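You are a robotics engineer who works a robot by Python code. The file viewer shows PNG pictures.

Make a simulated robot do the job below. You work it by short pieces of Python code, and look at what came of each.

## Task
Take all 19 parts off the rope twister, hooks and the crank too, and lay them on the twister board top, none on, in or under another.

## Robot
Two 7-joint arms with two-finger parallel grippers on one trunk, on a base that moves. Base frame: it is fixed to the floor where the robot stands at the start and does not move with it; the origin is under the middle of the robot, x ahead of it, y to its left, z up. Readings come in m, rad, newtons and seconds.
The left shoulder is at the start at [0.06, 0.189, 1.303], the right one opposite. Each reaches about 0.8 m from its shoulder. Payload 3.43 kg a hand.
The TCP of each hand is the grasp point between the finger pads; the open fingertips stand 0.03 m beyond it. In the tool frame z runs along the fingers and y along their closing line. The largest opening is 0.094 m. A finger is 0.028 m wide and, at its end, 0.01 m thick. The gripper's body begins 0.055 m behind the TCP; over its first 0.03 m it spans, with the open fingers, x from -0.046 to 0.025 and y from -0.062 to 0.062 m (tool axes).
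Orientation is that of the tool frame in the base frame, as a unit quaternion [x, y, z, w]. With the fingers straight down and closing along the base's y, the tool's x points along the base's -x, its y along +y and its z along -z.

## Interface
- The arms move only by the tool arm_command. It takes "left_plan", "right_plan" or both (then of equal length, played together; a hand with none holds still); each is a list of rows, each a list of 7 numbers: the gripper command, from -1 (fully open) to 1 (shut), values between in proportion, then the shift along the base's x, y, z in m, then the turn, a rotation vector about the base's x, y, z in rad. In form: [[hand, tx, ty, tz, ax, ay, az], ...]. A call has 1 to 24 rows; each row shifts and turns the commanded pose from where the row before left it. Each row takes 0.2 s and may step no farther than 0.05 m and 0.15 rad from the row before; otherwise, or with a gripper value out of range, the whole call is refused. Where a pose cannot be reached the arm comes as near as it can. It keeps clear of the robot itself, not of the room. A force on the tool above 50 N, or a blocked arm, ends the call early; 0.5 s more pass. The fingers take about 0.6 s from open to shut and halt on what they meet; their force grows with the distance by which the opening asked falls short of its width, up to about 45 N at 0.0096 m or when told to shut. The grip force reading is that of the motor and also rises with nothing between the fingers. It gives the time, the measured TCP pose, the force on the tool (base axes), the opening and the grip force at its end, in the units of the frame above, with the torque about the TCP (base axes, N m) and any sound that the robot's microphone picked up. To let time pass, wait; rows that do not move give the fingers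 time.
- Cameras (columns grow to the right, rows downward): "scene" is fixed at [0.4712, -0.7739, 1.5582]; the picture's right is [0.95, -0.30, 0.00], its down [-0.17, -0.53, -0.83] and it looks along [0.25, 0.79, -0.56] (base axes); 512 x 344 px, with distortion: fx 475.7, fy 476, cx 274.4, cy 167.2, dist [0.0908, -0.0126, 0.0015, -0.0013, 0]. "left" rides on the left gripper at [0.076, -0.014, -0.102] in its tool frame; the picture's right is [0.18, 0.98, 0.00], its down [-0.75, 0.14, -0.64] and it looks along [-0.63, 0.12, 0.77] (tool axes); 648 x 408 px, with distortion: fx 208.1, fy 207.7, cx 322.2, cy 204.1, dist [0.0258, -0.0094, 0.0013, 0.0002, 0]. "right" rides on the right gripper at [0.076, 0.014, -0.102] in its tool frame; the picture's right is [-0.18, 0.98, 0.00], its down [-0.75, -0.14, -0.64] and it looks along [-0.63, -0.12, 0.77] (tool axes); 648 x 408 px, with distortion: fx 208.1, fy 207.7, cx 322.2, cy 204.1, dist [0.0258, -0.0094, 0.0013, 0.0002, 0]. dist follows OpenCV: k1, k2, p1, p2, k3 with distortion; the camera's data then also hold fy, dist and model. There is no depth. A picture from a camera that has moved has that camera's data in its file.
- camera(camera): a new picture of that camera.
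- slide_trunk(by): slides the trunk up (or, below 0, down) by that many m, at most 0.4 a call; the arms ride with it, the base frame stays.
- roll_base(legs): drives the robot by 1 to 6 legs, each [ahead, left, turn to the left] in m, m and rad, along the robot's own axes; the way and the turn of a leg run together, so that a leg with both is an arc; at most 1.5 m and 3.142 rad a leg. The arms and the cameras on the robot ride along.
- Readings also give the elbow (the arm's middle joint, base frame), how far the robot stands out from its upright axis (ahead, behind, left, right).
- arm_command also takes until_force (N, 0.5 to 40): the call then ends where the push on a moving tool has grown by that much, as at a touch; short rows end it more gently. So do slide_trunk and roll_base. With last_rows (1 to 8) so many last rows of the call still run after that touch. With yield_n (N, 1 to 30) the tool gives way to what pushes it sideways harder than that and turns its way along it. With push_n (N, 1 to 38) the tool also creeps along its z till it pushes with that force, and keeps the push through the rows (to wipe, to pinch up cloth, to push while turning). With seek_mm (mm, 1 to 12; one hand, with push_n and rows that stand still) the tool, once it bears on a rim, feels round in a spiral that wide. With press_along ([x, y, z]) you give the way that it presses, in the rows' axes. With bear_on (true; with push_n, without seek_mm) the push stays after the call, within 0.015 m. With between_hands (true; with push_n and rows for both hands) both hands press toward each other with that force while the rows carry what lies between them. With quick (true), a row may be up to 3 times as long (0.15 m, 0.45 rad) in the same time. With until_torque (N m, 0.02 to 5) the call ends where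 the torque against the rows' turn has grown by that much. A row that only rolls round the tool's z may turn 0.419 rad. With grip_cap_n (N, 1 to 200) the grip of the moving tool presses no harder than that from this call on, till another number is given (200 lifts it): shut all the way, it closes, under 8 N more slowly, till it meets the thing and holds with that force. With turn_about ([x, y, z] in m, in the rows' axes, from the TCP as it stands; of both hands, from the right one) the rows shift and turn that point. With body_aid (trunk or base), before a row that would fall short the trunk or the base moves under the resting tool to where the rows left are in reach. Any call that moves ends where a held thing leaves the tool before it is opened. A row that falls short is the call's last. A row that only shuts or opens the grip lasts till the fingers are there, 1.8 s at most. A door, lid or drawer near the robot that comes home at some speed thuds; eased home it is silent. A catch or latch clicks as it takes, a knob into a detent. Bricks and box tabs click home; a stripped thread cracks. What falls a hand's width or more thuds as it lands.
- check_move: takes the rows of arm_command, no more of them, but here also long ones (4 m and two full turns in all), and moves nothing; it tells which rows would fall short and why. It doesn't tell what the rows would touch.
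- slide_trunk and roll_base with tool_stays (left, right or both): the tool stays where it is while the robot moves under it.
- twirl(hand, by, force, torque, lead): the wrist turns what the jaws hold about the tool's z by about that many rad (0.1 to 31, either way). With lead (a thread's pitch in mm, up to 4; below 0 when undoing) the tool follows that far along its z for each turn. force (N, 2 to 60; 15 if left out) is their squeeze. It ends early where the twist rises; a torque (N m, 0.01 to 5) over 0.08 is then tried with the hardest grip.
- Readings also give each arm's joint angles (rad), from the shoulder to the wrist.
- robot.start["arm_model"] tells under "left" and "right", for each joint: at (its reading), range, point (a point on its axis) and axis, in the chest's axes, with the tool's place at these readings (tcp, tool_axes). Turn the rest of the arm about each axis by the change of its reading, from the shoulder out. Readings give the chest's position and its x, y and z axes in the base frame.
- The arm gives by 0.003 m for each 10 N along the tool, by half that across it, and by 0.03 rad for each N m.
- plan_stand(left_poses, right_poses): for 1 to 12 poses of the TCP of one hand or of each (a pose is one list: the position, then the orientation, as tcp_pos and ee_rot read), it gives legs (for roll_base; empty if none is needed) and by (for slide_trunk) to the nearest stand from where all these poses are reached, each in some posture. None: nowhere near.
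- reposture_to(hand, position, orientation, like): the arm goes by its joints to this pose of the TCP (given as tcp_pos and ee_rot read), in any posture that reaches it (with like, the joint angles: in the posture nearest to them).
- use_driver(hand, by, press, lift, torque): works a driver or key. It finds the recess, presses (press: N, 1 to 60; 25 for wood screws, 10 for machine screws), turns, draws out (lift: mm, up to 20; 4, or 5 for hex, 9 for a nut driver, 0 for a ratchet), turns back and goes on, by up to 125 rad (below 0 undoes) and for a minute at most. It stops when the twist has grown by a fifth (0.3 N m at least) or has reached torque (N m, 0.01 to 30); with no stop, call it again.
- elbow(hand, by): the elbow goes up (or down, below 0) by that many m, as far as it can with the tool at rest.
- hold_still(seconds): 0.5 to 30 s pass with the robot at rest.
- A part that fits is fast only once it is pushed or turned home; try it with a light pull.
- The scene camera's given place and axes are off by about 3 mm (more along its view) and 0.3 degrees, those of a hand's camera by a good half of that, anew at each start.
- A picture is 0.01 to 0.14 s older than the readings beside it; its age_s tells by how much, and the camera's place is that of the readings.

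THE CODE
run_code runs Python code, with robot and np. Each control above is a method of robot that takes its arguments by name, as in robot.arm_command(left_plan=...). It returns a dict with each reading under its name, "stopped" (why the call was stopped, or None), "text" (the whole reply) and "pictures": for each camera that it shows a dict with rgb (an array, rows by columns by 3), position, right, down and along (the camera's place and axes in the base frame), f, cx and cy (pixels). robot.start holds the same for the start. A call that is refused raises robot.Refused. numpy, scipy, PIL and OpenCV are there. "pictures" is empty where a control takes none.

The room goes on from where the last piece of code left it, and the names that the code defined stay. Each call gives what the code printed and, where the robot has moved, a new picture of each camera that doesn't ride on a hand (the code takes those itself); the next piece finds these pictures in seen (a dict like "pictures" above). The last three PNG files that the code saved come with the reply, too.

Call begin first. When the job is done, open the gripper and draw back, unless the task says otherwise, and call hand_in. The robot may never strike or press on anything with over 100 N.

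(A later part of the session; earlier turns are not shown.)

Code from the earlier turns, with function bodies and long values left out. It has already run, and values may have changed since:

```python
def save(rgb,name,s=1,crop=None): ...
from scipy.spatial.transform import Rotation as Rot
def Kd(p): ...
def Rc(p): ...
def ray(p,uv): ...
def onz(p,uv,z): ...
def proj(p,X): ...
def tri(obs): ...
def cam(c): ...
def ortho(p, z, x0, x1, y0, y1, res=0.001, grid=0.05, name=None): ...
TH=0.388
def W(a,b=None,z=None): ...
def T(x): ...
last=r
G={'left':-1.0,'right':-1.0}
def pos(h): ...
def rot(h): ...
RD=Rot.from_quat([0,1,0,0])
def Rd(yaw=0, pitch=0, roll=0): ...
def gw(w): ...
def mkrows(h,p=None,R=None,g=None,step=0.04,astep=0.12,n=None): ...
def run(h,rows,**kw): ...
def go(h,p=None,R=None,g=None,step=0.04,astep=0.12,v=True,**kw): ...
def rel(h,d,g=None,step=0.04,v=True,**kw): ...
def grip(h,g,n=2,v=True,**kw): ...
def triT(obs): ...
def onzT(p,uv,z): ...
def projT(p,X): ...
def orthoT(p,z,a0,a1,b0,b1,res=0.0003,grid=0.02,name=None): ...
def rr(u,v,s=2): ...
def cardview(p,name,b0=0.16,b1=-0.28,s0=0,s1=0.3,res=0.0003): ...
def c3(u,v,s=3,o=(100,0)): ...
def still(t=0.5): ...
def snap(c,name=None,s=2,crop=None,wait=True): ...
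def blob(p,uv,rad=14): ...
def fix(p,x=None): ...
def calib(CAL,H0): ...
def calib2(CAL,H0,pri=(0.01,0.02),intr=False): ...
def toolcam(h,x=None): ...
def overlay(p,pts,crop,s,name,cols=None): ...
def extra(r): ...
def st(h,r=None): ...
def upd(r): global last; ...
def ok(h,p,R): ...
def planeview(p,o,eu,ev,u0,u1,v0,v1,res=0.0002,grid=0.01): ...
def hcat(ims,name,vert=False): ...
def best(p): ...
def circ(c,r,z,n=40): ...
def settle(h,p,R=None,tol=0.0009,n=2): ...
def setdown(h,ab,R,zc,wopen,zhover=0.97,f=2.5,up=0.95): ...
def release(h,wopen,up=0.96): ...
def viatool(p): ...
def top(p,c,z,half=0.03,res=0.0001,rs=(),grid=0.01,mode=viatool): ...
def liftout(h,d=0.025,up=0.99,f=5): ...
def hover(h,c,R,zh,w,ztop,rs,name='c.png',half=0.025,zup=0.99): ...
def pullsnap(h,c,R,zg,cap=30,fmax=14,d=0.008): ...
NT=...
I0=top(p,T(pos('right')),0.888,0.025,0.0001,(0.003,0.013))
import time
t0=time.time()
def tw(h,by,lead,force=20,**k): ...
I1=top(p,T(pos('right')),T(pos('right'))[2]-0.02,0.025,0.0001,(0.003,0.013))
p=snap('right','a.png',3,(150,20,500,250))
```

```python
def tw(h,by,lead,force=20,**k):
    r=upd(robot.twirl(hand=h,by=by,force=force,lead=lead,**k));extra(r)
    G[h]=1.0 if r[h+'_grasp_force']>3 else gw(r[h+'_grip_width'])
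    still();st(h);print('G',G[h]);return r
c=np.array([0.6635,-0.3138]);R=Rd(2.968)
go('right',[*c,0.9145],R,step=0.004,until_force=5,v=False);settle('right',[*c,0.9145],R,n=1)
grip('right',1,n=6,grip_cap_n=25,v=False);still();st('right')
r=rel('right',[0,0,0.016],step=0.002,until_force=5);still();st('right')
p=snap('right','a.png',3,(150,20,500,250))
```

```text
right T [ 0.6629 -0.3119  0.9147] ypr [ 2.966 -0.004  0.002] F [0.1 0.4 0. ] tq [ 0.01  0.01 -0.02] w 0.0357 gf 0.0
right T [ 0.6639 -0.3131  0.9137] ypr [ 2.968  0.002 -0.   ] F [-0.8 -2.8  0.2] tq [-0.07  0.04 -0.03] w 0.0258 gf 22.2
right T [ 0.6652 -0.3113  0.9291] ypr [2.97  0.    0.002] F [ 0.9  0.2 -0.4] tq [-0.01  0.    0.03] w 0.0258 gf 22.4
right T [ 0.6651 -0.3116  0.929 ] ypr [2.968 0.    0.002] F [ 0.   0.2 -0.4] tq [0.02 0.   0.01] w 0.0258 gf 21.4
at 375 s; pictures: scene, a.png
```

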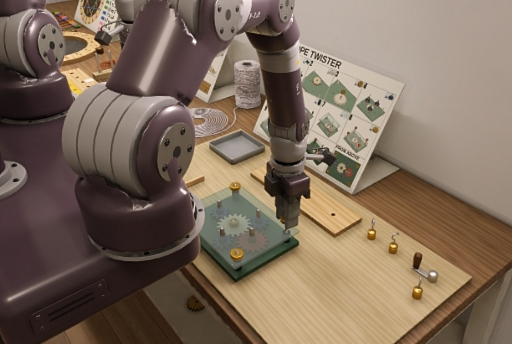

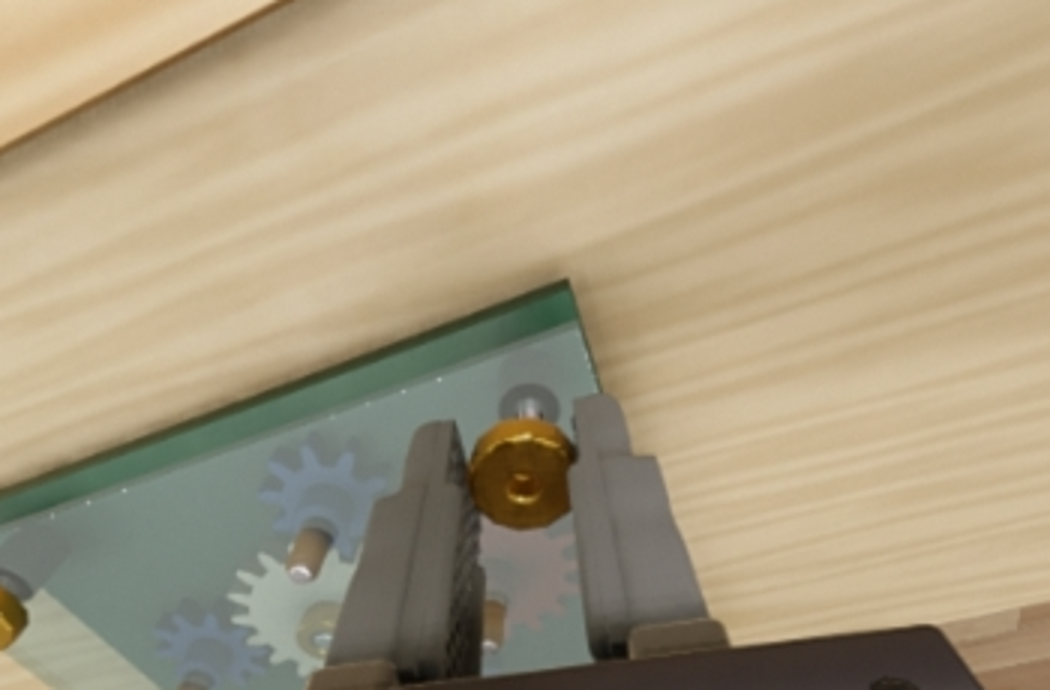

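```python
rel('right',[0,0,0.05],v=False)
go('right',[0.70,-0.42,0.98],Rd(1.5),v=False)
setdown('right',(0.765,-0.515),Rd(0),0.863,0.036,zhover=0.97)
release('right',0.037,up=0.97)
p=snap('right','a.png',2,(150,20,500,250))
p=hover('right',NT['nr'],Rd(0),0.935,0.040,0.888,(0.003,0.013),zup=0.97)
```

```text
right T [ 0.7658 -0.5181  0.8718] ypr [-0.001  0.004 -0.001] F [-0.3  0.3 -0.4] tq [-0.01  0.    0.03] w 0.0258 gf 21.9
  >> stopped in row 10 (right hand): the force on the tool changed by as much as was asked; the commanded pose now lies on the row's line, as far along as the tool got
right T [ 0.7659 -0.5146  0.8645] ypr [-0.001  0.004 -0.001] F [-0.1  0.3  0.4] tq [ 0.    0.01 -0.01] w 0.0258 gf 22.1
right T [ 0.7659 -0.5146  0.8645] ypr [-0.001  0.004 -0.001] F [-0.3  0.3 -0.2] tq [-0.03  0.01  0.05] w 0.0258 gf 21.8
right T [ 0.766  -0.5148  0.8641] ypr [-0.001  0.     0.002] F [-0.2 -0.3 -0.2] tq [-0.04 -0.    0.  ] w 0.0368 gf 0.2
right T [ 0.5348 -0.3116  0.9354] ypr [-0.001  0.002 -0.   ] F [ 0.1 -0.3  0.1] tq [ 0.03 -0.01  0.  ] w 0.0401 gf 0.0
at 398 s; pictures: scene, a.png, c.png
```

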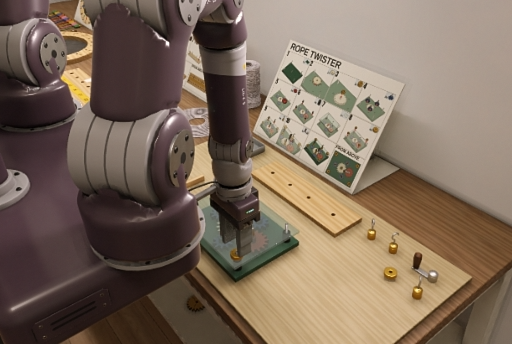

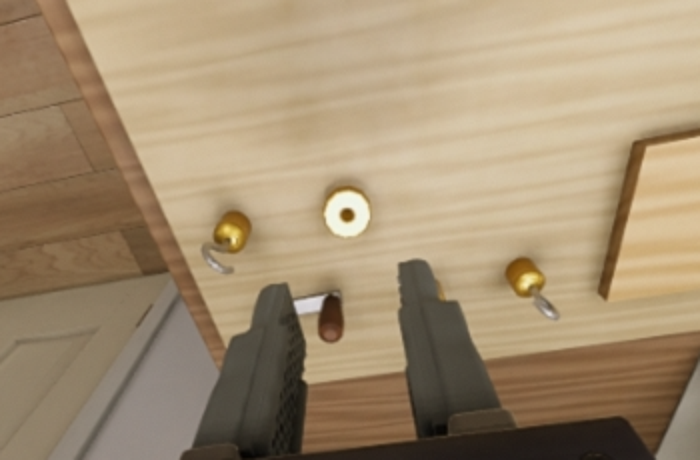

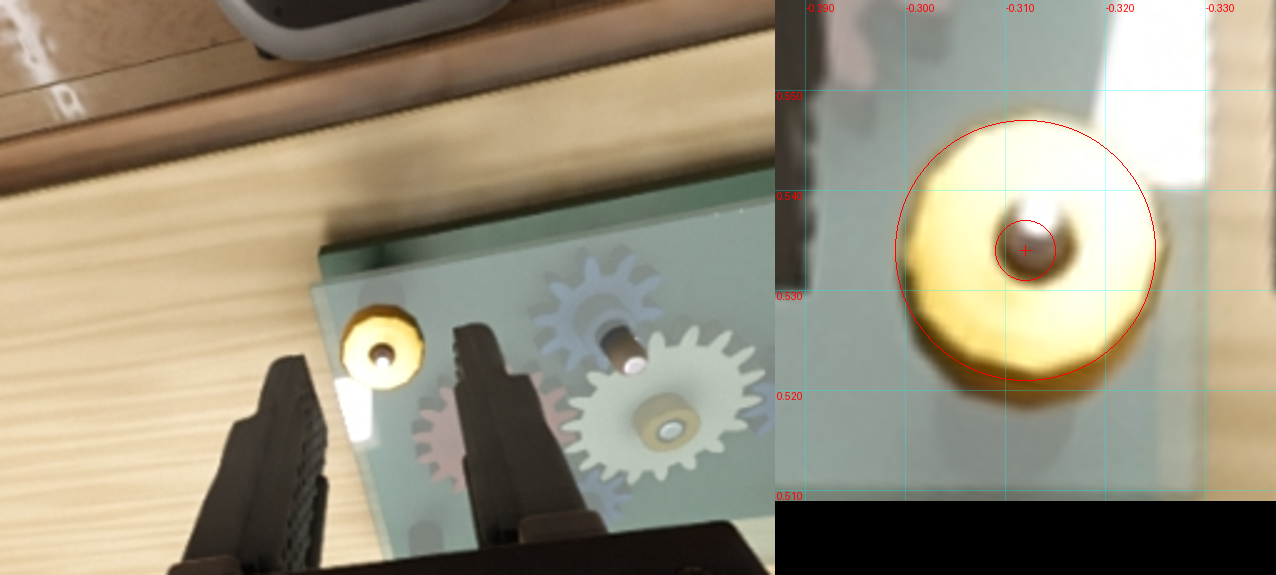

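```python
def nut(k,c,yaw=0):
    R=Rd(yaw);NT[k]=np.array(c)
    go('right',[*c,0.915],R,g=gw(0.036),step=0.004,until_force=5,v=False)
    go('right',[*c,0.9102],R,step=0.002,until_force=5,v=False);settle('right',[*c,0.9102],R,tol=0.0007)
    p=snap('right');I0=top(p,T(pos('right')),0.888,0.025,0.0001,(0.003,0.013))
    r=tw('right',-31,-1.25)
    p=snap('right','a.png',2,(150,20,500,250));I1=top(p,T(pos('right')),T(pos('right'))[2]-0.021,0.025,0.0001,(0.003,0.013))
    hcat([I0,I1],'c.png');return r
r=nut('nr',[0.5344,-0.3127])
```

```text
right T [ 0.5355 -0.3133  0.9099] ypr [-0.001  0.     0.   ] F [ 0.1 -0.  -0.2] tq [-0.    0.02 -0.01] w 0.0362 gf 0.1
  >> fingers rolled: -18.832 | strokes: 7
right T [ 0.5327 -0.3124  0.9136] ypr [-3.133  0.004 -0.011] F [ 0.5 -0.3  0. ] tq [ 0.01  0.01 -0.03] w 0.0407 gf 0.1
G 0.1340425531914894
at 478 s; pictures: scene, a.png, c.png
```

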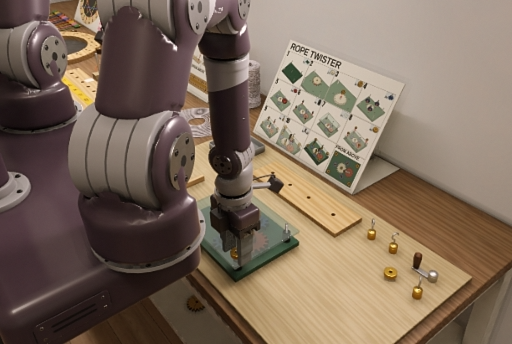

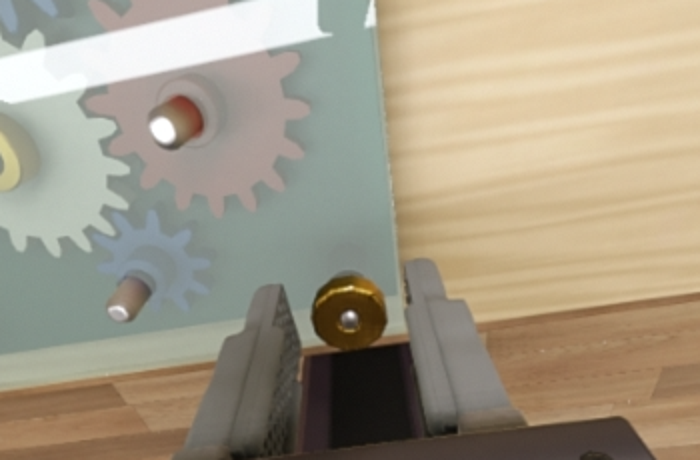

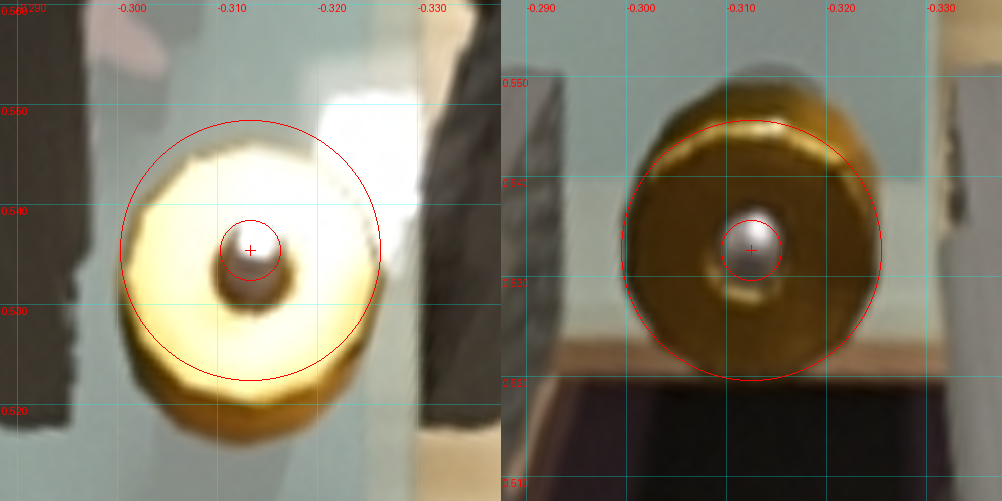

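```python
r=tw('right',-18,-1.25)
p=snap('right','a.png',2,(150,20,500,250))
```

```text
>> fingers rolled: -9.25 | strokes: 4 | stopped: it has come off its thread and is still held
right T [ 0.5339 -0.3123  0.9212] ypr [-0.149 -0.012  0.014] F [-0.4 -0.1 -0.3] tq [-0.02 -0.    0.01] w 0.0256 gf 25.8
G 1.0
at 512 s; pictures: scene, a.png
```

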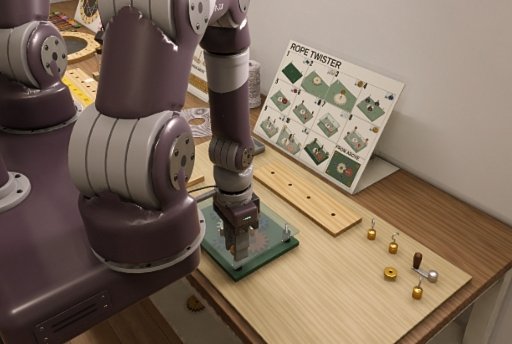

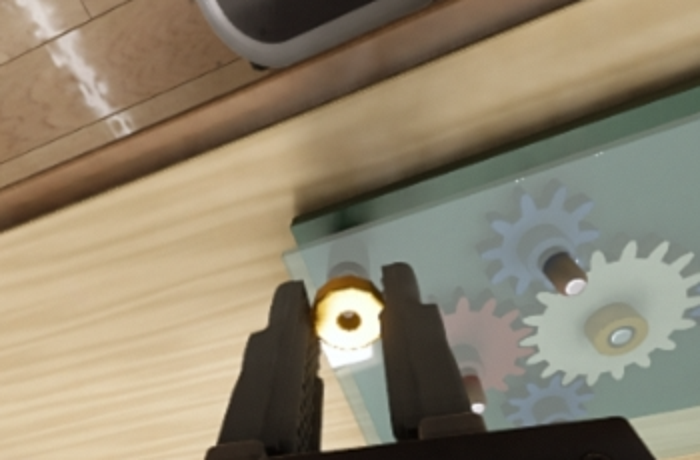

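```python
def nutaway(ab):
    r=rel('right',[0,0,0.018],step=0.002,until_force=5);still();st('right')
    if r['stopped'] or last['right_grip_width']<0.02 or last['right_grasp_force']<5: return False
    rel('right',[0,0,0.04],v=False)
    y=(Rot.from_rotvec([0,0,-TH])*rot('right')*RD.inv()).as_euler('ZXY')[0]
    if y<-2.3: y+=2*np.pi
    q=T(pos('right'))
    go('right',[(q[0]+ab[0])/2,(q[1]+ab[1])/2,0.98],Rd(y/2),v=False)
    setdown('right',ab,Rd(0),0.863,0.036,zhover=0.97)
    release('right',0.037,up=0.97)
    snap('right','a.png',2,(150,20,500,250));return True
if nutaway((0.765,-0.45)):
    p=hover('right',NT['fl'],Rd(0),0.935,0.040,0.888,(0.003,0.013),zup=0.97)
```

```text
right T [ 0.5335 -0.3121  0.939 ] ypr [-0.147 -0.013  0.012] F [ 0.1 -0.6 -0.5] tq [-0.02  0.01 -0.01] w 0.0256 gf 26.1
right T [ 0.5335 -0.3121  0.9387] ypr [-0.147 -0.015  0.012] F [ 0.3 -0.2 -0.5] tq [ 0.04  0.01 -0.02] w 0.0256 gf 26.0
  >> right hand out of reach, approached as far as the arm can: row 3 (row 3: joint 5 at its end (1 is at the shoulder); short by 0.018 m and 0.017 rad)
  >> right hand out of reach, approached as far as the arm can: row 1 (row 1: joint 5, 7 at its end (1 is at the shoulder); short by 0.019 m and 0.017 rad)
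  >> right hand out of reach, approached as far as the arm can: row 1 (row 1: joint 5, 7 at its end (1 is at the shoulder); short by 0.018 m and 0.035 rad)
  >> right hand out of reach, approached as far as the arm can: row 2 (row 2: joint 5, 7 at its end (1 is at the shoulder); short by 0.013 m and 0.035 rad)
right T [ 0.6335 -0.3747  0.9652] ypr [-0.131  0.007  0.005] F [-0.3 -0.1 -0.1] tq [-0.03 -0.01  0.05] w 0.0256 gf 26.2
  >> right hand out of reach, approached as far as the arm can: row 23 (row 23: joint 5, 7 at its end (1 is at the shoulder); short by 0.003 m and 0.017 rad)
  >> right hand out of reach, approached as far as the arm can: row 15 (row 15: joint 5, 7 at its end (1 is at the shoulder); short by 0.003 m and 0.017 rad)
  >> right hand out of reach, approached as far as the arm can: row 15 (row 15: joint 5, 7 at its end (1 is at the shoulder); short by 0.003 m and 0.017 rad)
right T [ 0.7223 -0.4396  0.8681] ypr [-0.356  0.058  0.005] F [ 0.2  0.4 -0.1] tq [-0.01 -0.01  0.01] w 0.0256 gf 25.7
right T [ 0.7222 -0.4396  0.8681] ypr [-0.356  0.058  0.005] F [ 0.   0.3 -0.1] tq [ 0.03 -0.01 -0.03] w 0.0256 gf 26.3
right T [ 0.7222 -0.4398  0.868 ] ypr [-0.364  0.056  0.009] F [ 0.2 -0.2  0. ] tq [ 0.    0.   -0.04] w 0.0369 gf 0.0
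  >> right hand out of reach, approached as far as the arm can: row 3 (row 3: joint 5, 7 at its end (1 is at the shoulder); short by 0.011 m and 0.0 rad)
  >> right hand out of reach, approached as far as the arm can: row 2 (row 2: joint 5, 7 at its end (1 is at the shoulder); short by 0.04 m and 0.0 rad)
  >> right hand out of reach, approached as far as the arm can: row 1 (row 1: joint 5, 7 at its end (1 is at the shoulder); short by 0.012 m and 0.0 rad)
  >> right hand out of reach, approached as far as the arm can: row 2 (row 2: joint 5 at its end (1 is at the shoulder); short by 0.041 m and 0.052 rad)
  >> right hand out of reach, approached as far as the arm can: row 2 (row 2: joint 5 at its end (1 is at the shoulder); short by 0.012 m and 0.017 rad)
Traceback (most recent call last):
  File "code46", line 14, in <module>
    p=hover('right',NT['fl'],Rd(0),0.935,0.040,0.888,(0.003,0.013),zup=0.97)
  File "code33", line 6, in hover
    go(h,[*c,zh],R,v=False,step=0.02);settle(h,[*c,zh],R)
                                      ~~~~~~^^^^^^^^^^^^^
  File "code25", line 22, in settle
    run(h,[[G[h],*W(e*0.7),*((R*rot(h).inv()).as_rotvec()*0.7 if R is not None else np.zeros(3))]])
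    ~~~^^^^^^^^^^^^^^^^^^^^^^^^^^^^^^^^^^^^^^^^^^^^^^^^^^^^^^^^^^^^^^^^^^^^^^^^^^^^^^^^^^^^^^^^^^^^
  File "code6", line 33, in run
    r=upd(robot.arm_command(**{h+'_plan':rows[i:i+24]},**kw)); G[h]=rows[i:i+24][-1][0]; extra(r)
          ~~~~~~~~~~~~~~~~~^^^^^^^^^^^^^^^^^^^^^^^^^^^^^^^^^
Refused: row 1 steps farther than a row can; nothing moved
at 563 s; pictures: scene, a.png
```

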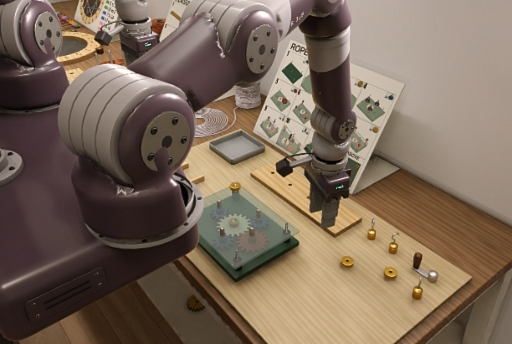

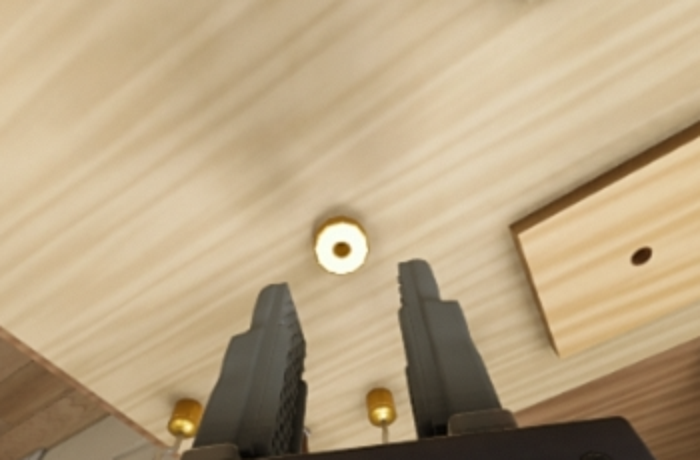

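```python
still();st('right');print(last['right_joint angles'],last['right_elbow'])
print(last['text'])
class Short(Exception): pass
def run(h,rows,allow=False,**kw):
    rows=[[float(x) for x in row] for row in rows]
    for i in range(0,len(rows),24):
        r=upd(robot.arm_command(**{h+'_plan':rows[i:i+24]},**kw)); G[h]=rows[i:i+24][-1][0]; extra(r)
        if 'out of reach' in r['text'] and not allow: st(h);raise Short('fell short')
        if r['stopped'] and 'until_force' not in kw and not allow: st(h);raise Short('stopped')
        if r['stopped']: break
    return r
p=snap('right','a.png',2)
```

```text
right T [ 0.7067 -0.3732  0.9534] ypr [-0.284  0.068  0.006] F [-0.2 -0.1 -0.2] tq [-0.01  0.03  0.02] w 0.0399 gf 0.1
[-0.211, 1.264, -0.176, 1.817, -2.854, -0.216, -2.932] [0.7167, -0.1505, 1.4155]
time: 564.0
left_tcp_pos: [0.5032, 0.3577, 1.0985]
left_ee_rot: [-0.193, 0.981, -0.001, -0.002]
left_ft_force: [-0.4, -0.3, -0.8]
left_mean force: [-0.11, -0.1, 0.26]
left_wrist_torque: [0.02, -0.01, -0.01]
left_grip_width: 0.0938
left_grasp_force: 0.0
left_joint angles: [0.682, 0.307, 0.775, 1.513, 0.0, 0.55, -0.679]
left_elbow: [0.4226, 0.2067, 1.5188]
right_tcp_pos: [0.7954, -0.0781, 0.9534]
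right_ee_rot: [-0.052, 0.998, 0.034, -0.005]
right_ft_force: [0.4, -0.6, 1.0]
right_mean force: [-0.14, -0.15, -0.17]
right_wrist_torque: [-0.02, 0.02, 0.02]
right_grip_width: 0.0399
right_grasp_force: 0.1
right_joint angles: [-0.211, 1.264, -0.176, 1.817, -2.854, -0.216, -2.932]
right_elbow: [0.7167, -0.1505, 1.4155]
trunk travel left (down, up): [-0.895, 0.095]
robot x, y, heading: [0.3324, -0.1695, 0.387]
stands out: [0.509, 0.235, 0.488, 0.265]
chest position: [0.337, -0.167, 1.3229]
chest axes: [[0.9273, 0.3742, -0.0018], [-0.3742, 0.9273, -0.001], [0.0013, 0.0017, 1.0]]
at 564 s; pictures: scene, a.png
```

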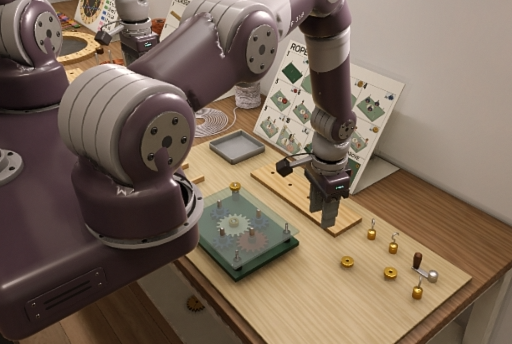

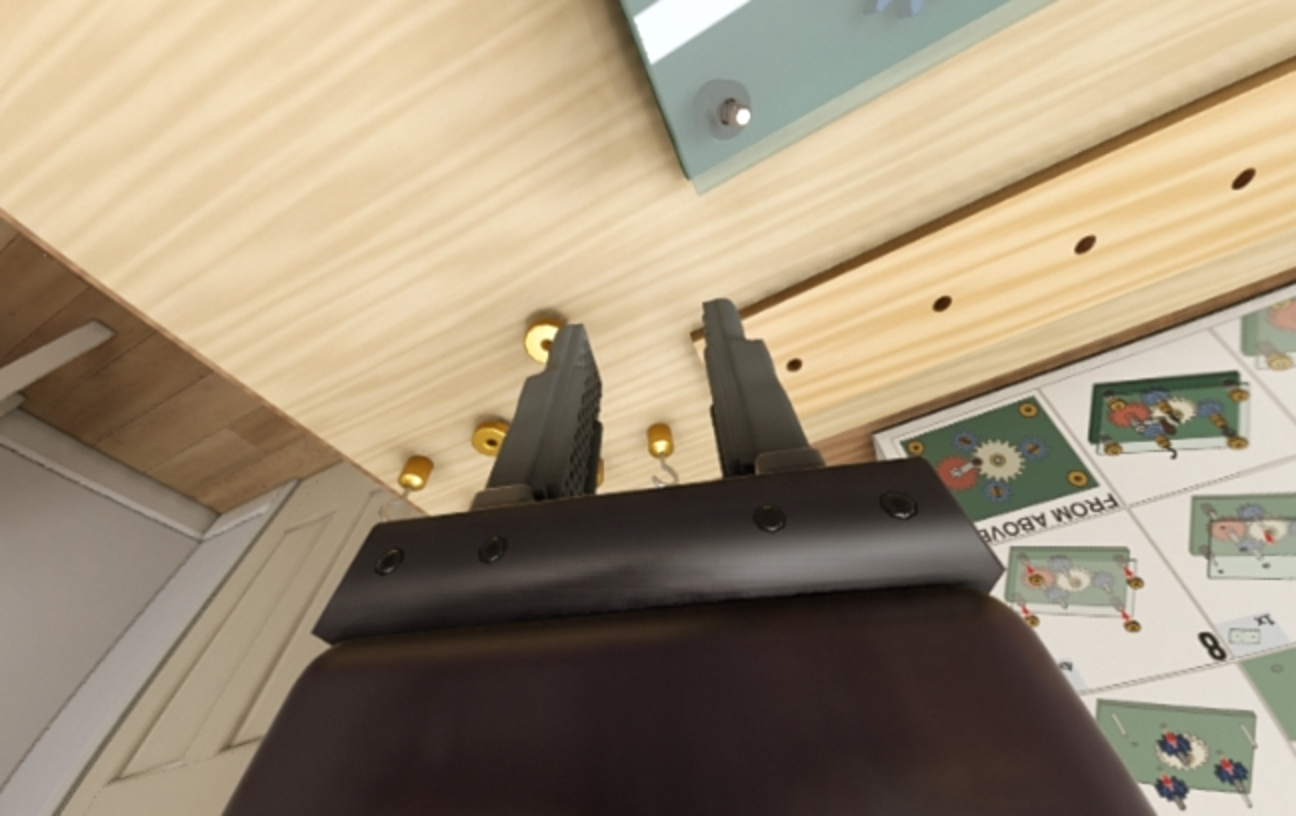

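```python
print(robot.check_move(right_plan=[[G['right'],*W(-0.02,-0.01,0.03),0,0,0]]*4)['text'])
r=run('right',[[G['right'],*W(-0.02,-0.01,0.03),0,0,0]]*4,allow=True);st('right');print(last['right_joint angles'])
```

```text
every row is in reach
right T [ 0.6265 -0.4165  1.0747] ypr [-0.284  0.068  0.002] F [-0.5  0.4  0.5] tq [-0.01  0.03 -0.03] w 0.0399 gf 0.1
[-0.136, 0.679, -0.002, 2.241, -2.822, -0.206, -3.039]
at 566 s; pictures: scene
```

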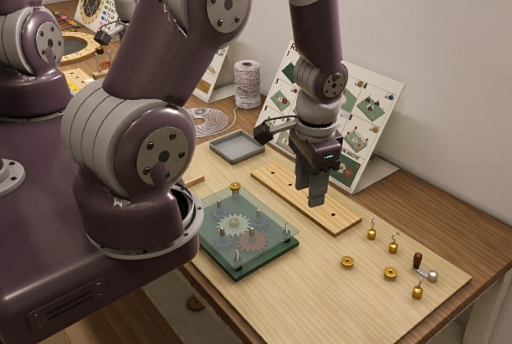

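```python
def repost(h,p,R,like):
    r=upd(robot.reposture_to(hand=h,position=[float(x) for x in W(p)],orientation=[float(x) for x in R.as_quat()],like=like));extra(r);still();st(h);print(last[h+'_joint angles']);return r
LIKE_R=[-0.2,0.4,0.45,1.85,0,0.4,0.2]
repost('right',[0.63,-0.42,1.09],Rd(0),LIKE_R)
```

```text
right T [ 0.6293 -0.421   1.0894] ypr [ 0.001  0.002 -0.002] F [-0.1  0.3  0. ] tq [ 0.01  0.01 -0.04] w 0.0399 gf 0.1
[-0.161, 0.372, 0.473, 1.937, 0.003, 0.356, 0.15]
at 569 s; pictures: scene
```

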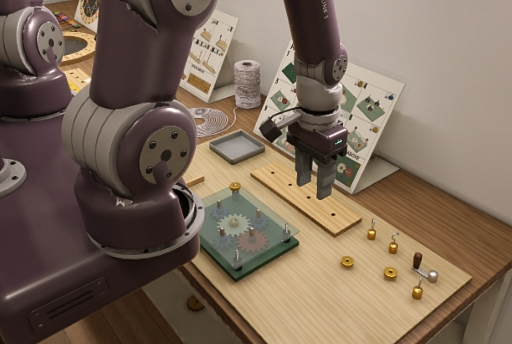

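```python
p=hover('right',NT['fl'],Rd(0),0.935,0.040,0.888,(0.003,0.013),zup=0.98);print(last['right_joint angles'])
```

```text
right T [ 0.6659 -0.1242  0.9344] ypr [ 0.001  0.003 -0.007] F [-0.4 -0.3  0.2] tq [ 0.01 -0.   -0.03] w 0.0399 gf 0.1
[-0.775, 1.213, 0.258, 1.047, -0.003, 0.614, 0.77]
at 576 s; pictures: scene, c.png
```

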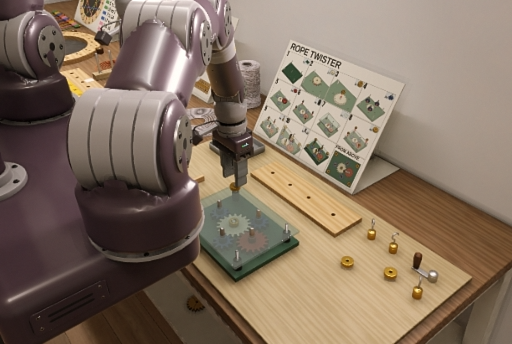

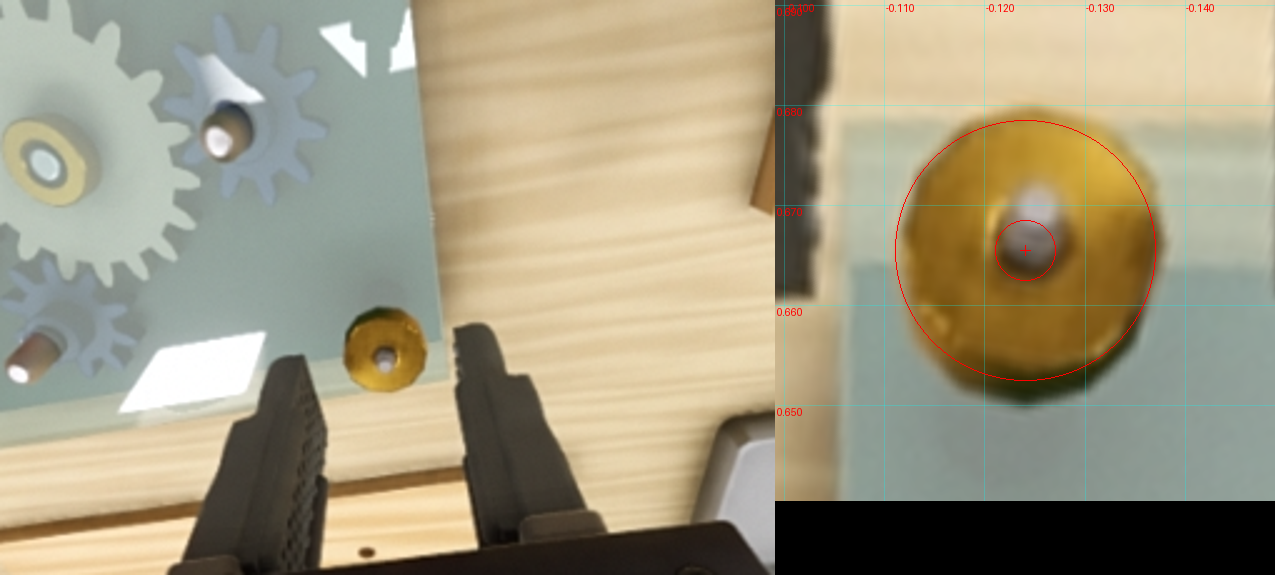

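```python
r=nut('fl',[0.6657,-0.1245]);print(last['right_joint angles'])
```

```text
right T [ 0.6636 -0.125   0.9113] ypr [0.002 0.005 0.007] F [-0.1 -0.4 -0.2] tq [-0.01  0.04  0.03] w 0.036 gf 0.1
  >> fingers rolled: -19.024 | strokes: 7
right T [ 0.6652 -0.1224  0.9142] ypr [-2.962 -0.    -0.023] F [-0.  -0.4 -0.3] tq [-0.02  0.04 -0.01] w 0.041 gf 0.1
G 0.12765957446808507
[-0.768, 1.258, 0.346, 0.873, 0.023, 0.681, -2.576]
at 655 s; pictures: scene, a.png, c.png
```

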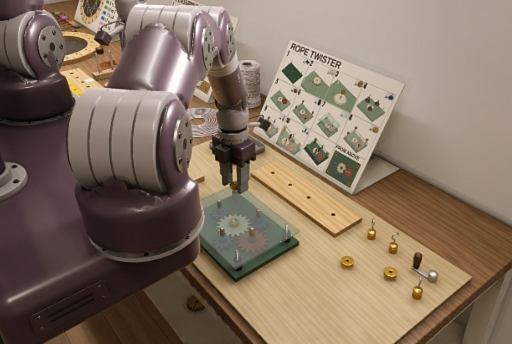

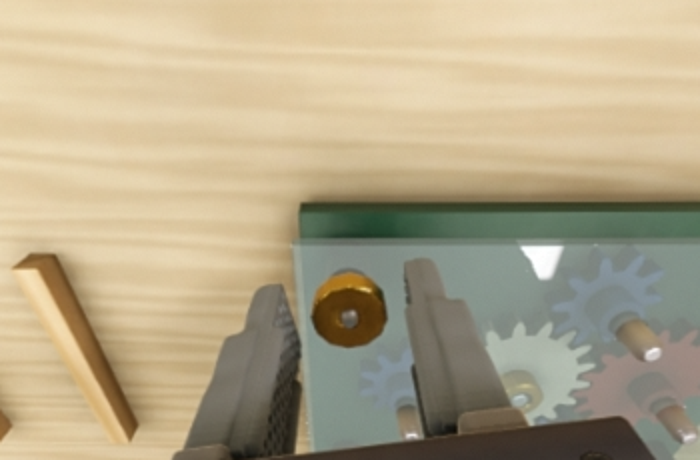

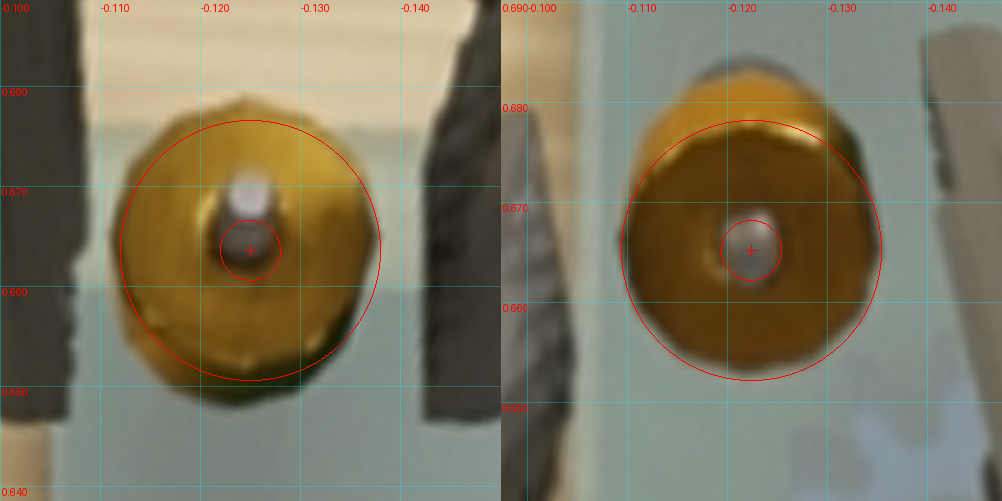

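```python
if not r['stopped']:
    r=tw('right',-18,-1.25);print(last['right_joint angles'])
p=snap('right','a.png',2,(150,20,500,250))
```

```text
>> fingers rolled: -9.425 | strokes: 4 | stopped: it has come off its thread and is still held
right T [ 0.6646 -0.1237  0.9205] ypr [-2.956  0.015 -0.021] F [ 0.1 -0.1 -0.5] tq [-0.02 -0.02  0.03] w 0.0256 gf 26.2
G 1.0
[-0.773, 1.239, 0.353, 0.878, 0.0, 0.693, -2.56]
at 696 s; pictures: scene, a.png
```

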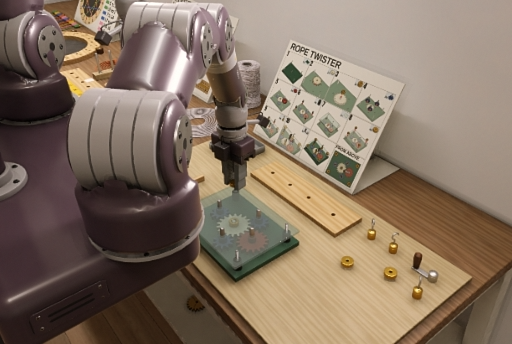

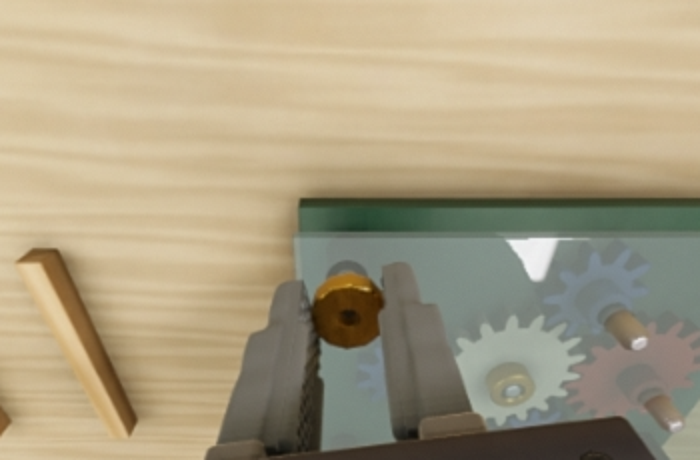

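```python
if nutaway((0.772,-0.455)):
    print(last['right_joint angles'])
    p=hover('right',NT['nl'],Rd(0),0.935,0.040,0.888,(0.003,0.013),zup=0.98);print(last['right_joint angles'])
```

```text
right T [ 0.6651 -0.1238  0.9398] ypr [-2.954  0.015 -0.021] F [ 1.4  1.  -0.1] tq [-0.    0.02 -0.01] w 0.0256 gf 26.2
right T [ 0.6653 -0.1238  0.9396] ypr [-2.956  0.015 -0.021] F [-0.2 -0.3 -0.3] tq [-0.01  0.02 -0.04] w 0.0256 gf 26.9
right T [ 0.7731 -0.4557  0.8707] ypr [-0.004  0.003  0.004] F [-0.6 -0.1 -0.7] tq [-0.04 -0.    0.03] w 0.0256 gf 26.1
  >> stopped in row 8 (right hand): the force on the tool changed by as much as was asked; the commanded pose now lies on the row's line, as far along as the tool got
right T [ 0.7733 -0.455   0.8665] ypr [-0.004  0.003  0.004] F [-0.2  0.7  0.1] tq [ 0.03 -0.01  0.02] w 0.0256 gf 25.8
right T [ 0.7734 -0.455   0.8665] ypr [-0.004  0.003  0.004] F [-0.5  0.  -0.4] tq [ 0.05 -0.02  0.  ] w 0.0256 gf 26.5
right T [ 0.7733 -0.4553  0.8664] ypr [-0.003  0.004  0.001] F [ 0.  -0.3 -0.1] tq [ 0.01 -0.01  0.01] w 0.0369 gf 0.1
[-0.037, 0.944, 0.49, 1.14, 0.012, 0.565, 0.026]
right T [ 0.5367 -0.1228  0.9347] ypr [-0.004 -0.002 -0.002] F [-0.  -0.4  0.4] tq [-0.01 -0.02 -0.02] w 0.0402 gf 0.1
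[-0.991, 0.895, 0.604, 1.264, -0.007, 0.377, 0.997]
at 723 s; pictures: scene, a.png, c.png
```

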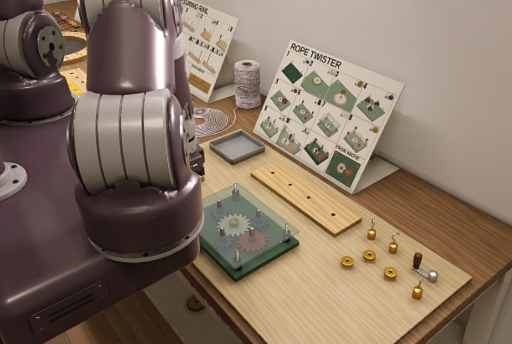

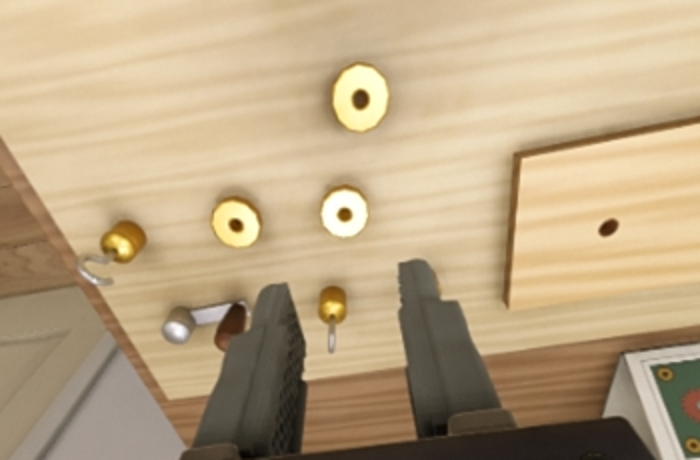

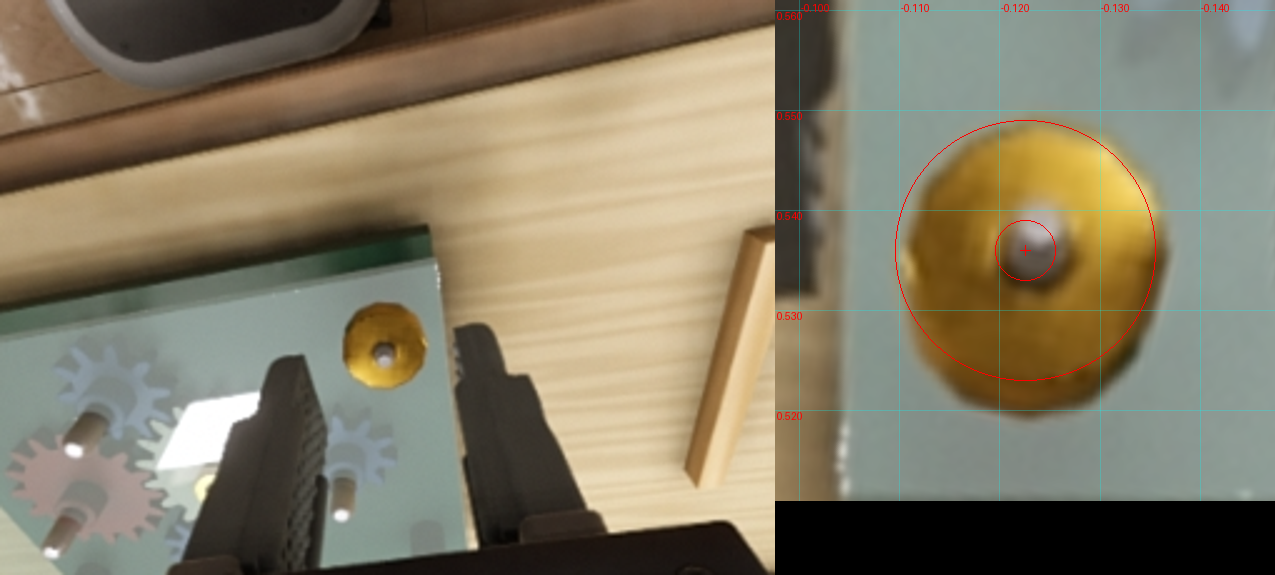

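```python
r=nut('nl',[0.5358,-0.1233]);print(last['right_joint angles'])
```

```text
right T [ 0.5346 -0.1226  0.9103] ypr [-0.004  0.002 -0.002] F [-0.  -0.2 -0. ] tq [-0.01  0.02  0.  ] w 0.036 gf 0.1
  >> fingers rolled: -19.199 | strokes: 7
right T [ 0.5352 -0.1214  0.9153] ypr [-2.789  0.014 -0.014] F [-0.3 -0.   0.5] tq [-0.01 -0.02  0.02] w 0.0407 gf 0.2
G 0.1340425531914894
[-0.995, 0.97, 0.588, 1.211, -0.005, 0.389, -2.499]
at 801 s; pictures: scene, a.png, c.png
```

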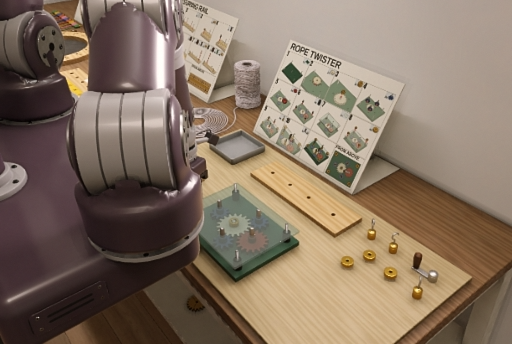

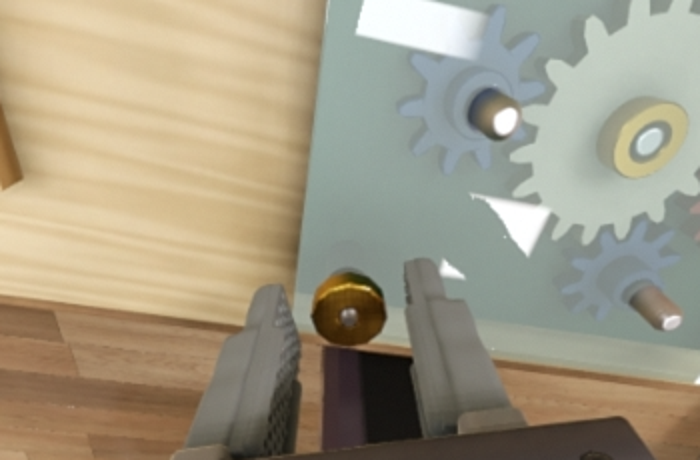

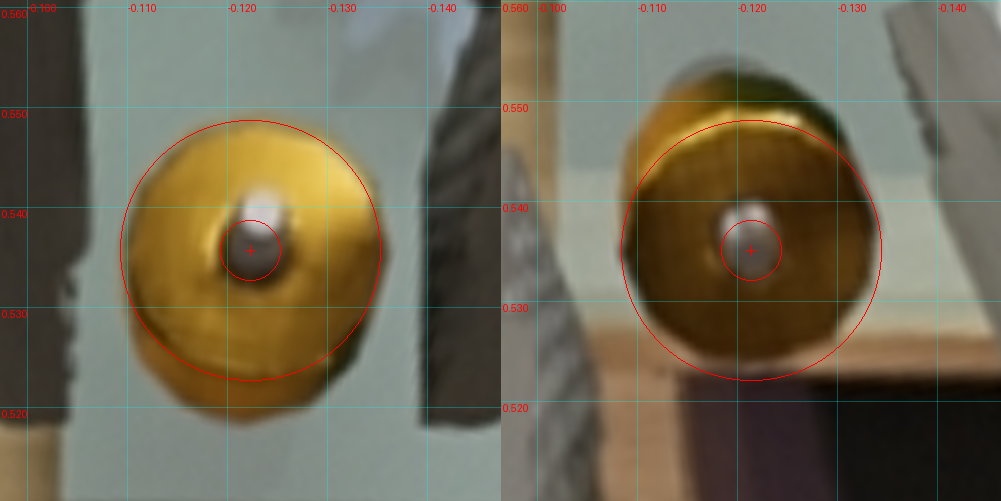

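```python
if not r['stopped']:
    r=tw('right',-18,-1.25);print(last['right_joint angles'])
p=snap('right','a.png',2,(150,20,500,250))
```

```text
>> fingers rolled: -6.458 | strokes: 3 | stopped: it has come off its thread and is still held
right T [ 0.5348 -0.121   0.9211] ypr [-2.609  0.01  -0.029] F [-0.7 -1.1 -0.4] tq [-0.01 -0.01 -0.02] w 0.0256 gf 26.1
G 1.0
[-0.991, 0.962, 0.581, 1.216, 0.009, 0.41, -2.695]
at 830 s; pictures: scene, a.png
```

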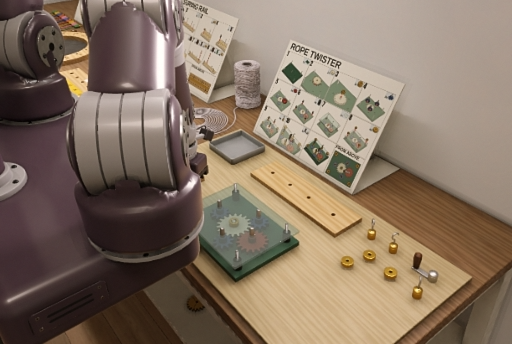

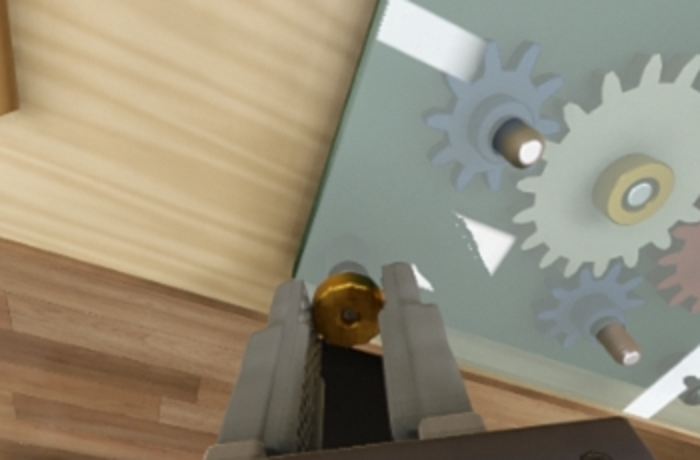

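```python
if nutaway((0.716,-0.515)):
    go('right',[0.62,-0.22,1.02],Rd(0));print(last['right_joint angles'])
    p=snap('right');orthoT(best(p),0.876,0.49,0.72,-0.36,-0.08,0.00025,0.02,'b.png')
```

```text
right T [ 0.5348 -0.1231  0.9389] ypr [-2.609  0.009 -0.027] F [-0.7  0.9 -0.2] tq [-0.    0.02  0.01] w 0.0256 gf 26.0
right T [ 0.5348 -0.1231  0.9387] ypr [-2.609  0.009 -0.027] F [ 0.3  0.3 -0.1] tq [-0.01 -0.02  0.  ] w 0.0256 gf 26.5
right T [ 0.7174 -0.5168  0.8708] ypr [0.004 0.005 0.007] F [ 0.1  0.5 -0.1] tq [ 0.01  0.04 -0.02] w 0.0256 gf 26.7
  >> stopped in row 8 (right hand): the force on the tool changed by as much as was asked; the commanded pose now lies on the row's line, as far along as the tool got
right T [ 0.7167 -0.5159  0.8656] ypr [0.004 0.005 0.007] F [ 0.1 -0.  -0.2] tq [-0.02 -0.01  0.01] w 0.0256 gf 26.5
right T [ 0.7167 -0.516   0.8656] ypr [0.004 0.005 0.007] F [ 0.2 -0.2 -0.1] tq [-0.    0.02  0.  ] w 0.0256 gf 26.0
right T [ 0.7153 -0.5159  0.8674] ypr [0.004 0.002 0.01 ] F [ 0.3 -0.   0. ] tq [-0.01  0.    0.04] w 0.037 gf 0.1
right T [ 0.6189 -0.2195  1.0187] ypr [-0.006 -0.001 -0.006] F [-1.   0.3  0.6] tq [-0.   -0.01 -0.02] w 0.037 gf 0.0
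[-0.684, 0.618, 0.611, 1.468, -0.01, 0.44, 0.696]
at 854 s; pictures: scene, a.png, b.png
```

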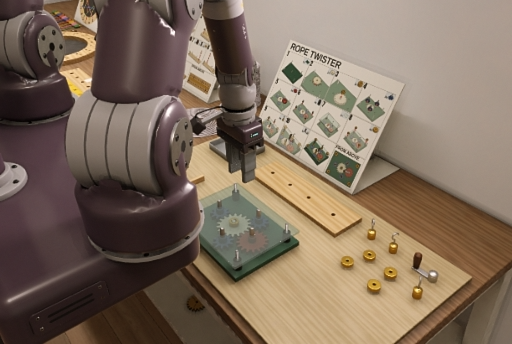

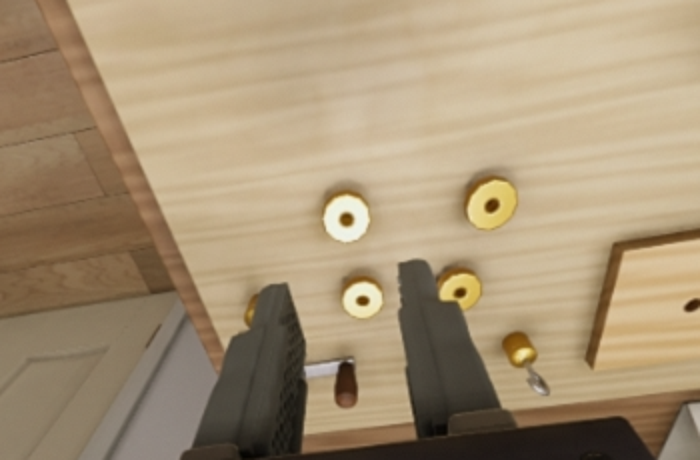

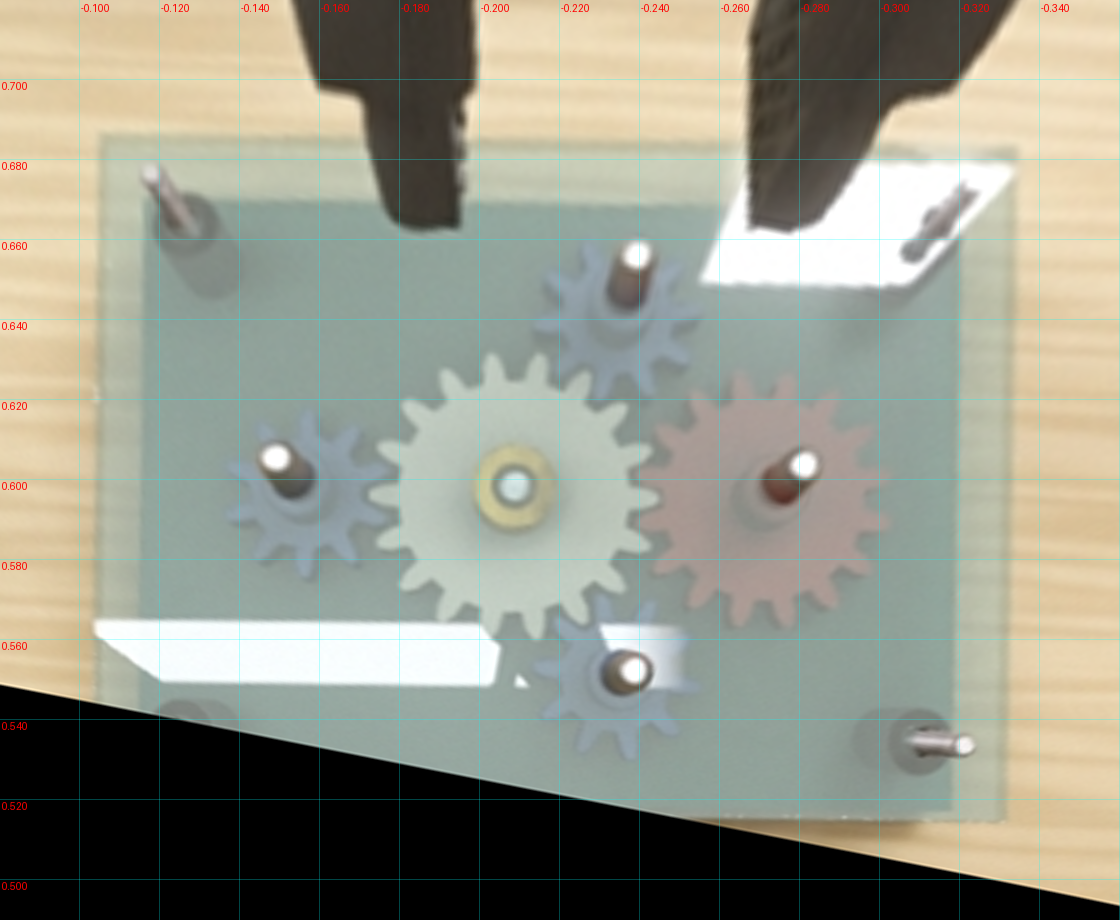

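```python
PY=-0.014;PC=np.array([0.600,-0.218]);eb=np.array([-np.sin(PY),np.cos(PY)]);ea=np.array([np.cos(PY),np.sin(PY)])
RR=Rd(np.pi/2+PY,0.02);RL=Rd(-np.pi/2+PY,0.02)
pr=PC-eb*(0.115+0.014+0.012);pl=PC+eb*(0.115+0.014+0.012)
go('right',[*pr,1.0],RR,g=gw(0.08));print(last['right_joint angles'])
go('left',[*pl,1.02],RL,g=gw(0.08));print(last['left_joint angles'])
def both(dl,dr=None,n=None,step=0.02):
    dl=np.array(dl,float);dr=dl if dr is None else np.array(dr,float)
    n=n or max(1,int(np.ceil(max(np.linalg.norm(dl),np.linalg.norm(dr))/step)))
    return dict(left_plan=[[G['left'],*map(float,W(dl/n)),0,0,0]]*n,right_plan=[[G['right'],*map(float,W(dr/n)),0,0,0]]*n)
go('right',[*pr,0.94],RR,v=False,step=0.02);go('left',[*pl,0.94],RL,v=False,step=0.02)
settle('right',[*pr,0.94],RR);settle('left',[*pl,0.94],RL)
pR=snap('right','a.png',2);pL=snap('left','b.png',2)
print(last['left_joint angles'],last['right_joint angles'])
k=both([-0.02,-0.27,0],n=6);print(robot.check_move(**k)['text'])
```

```text
right T [ 0.5999 -0.3603  1.0008] ypr [ 1.56   0.006 -0.023] F [ 0.6 -0.   0.4] tq [ 0.02 -0.01  0.  ] w 0.0797 gf 0.1
[-0.353, 0.421, 0.829, 1.695, 0.119, 0.194, -1.328]
left T [ 0.6009 -0.0752  1.0216] ypr [-1.589 -0.003 -0.021] F [ 0.3  0.4 -1. ] tq [0.02 0.   0.01] w 0.0801 gf 0.0
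[0.082, 0.253, 0.941, 1.724, 0.087, 0.225, -1.749]
right T [ 0.5992 -0.3577  0.9413] ypr [ 1.557 -0.004 -0.019] F [-0.3 -0.1  0. ] tq [0.01 0.02 0.02] w 0.0797 gf 0.1
left T [ 0.6039 -0.0764  0.9406] ypr [-1.586  0.    -0.022] F [ 0.4  0.1 -0.1] tq [0.01 0.03 0.03] w 0.0801 gf 0.1
[0.079, 0.494, 1.056, 1.494, 0.202, 0.099, -1.862] [-0.363, 0.592, 0.909, 1.539, 0.194, 0.093, -1.393]
every row is in reach
at 869 s; pictures: scene, a.png, b.png
```

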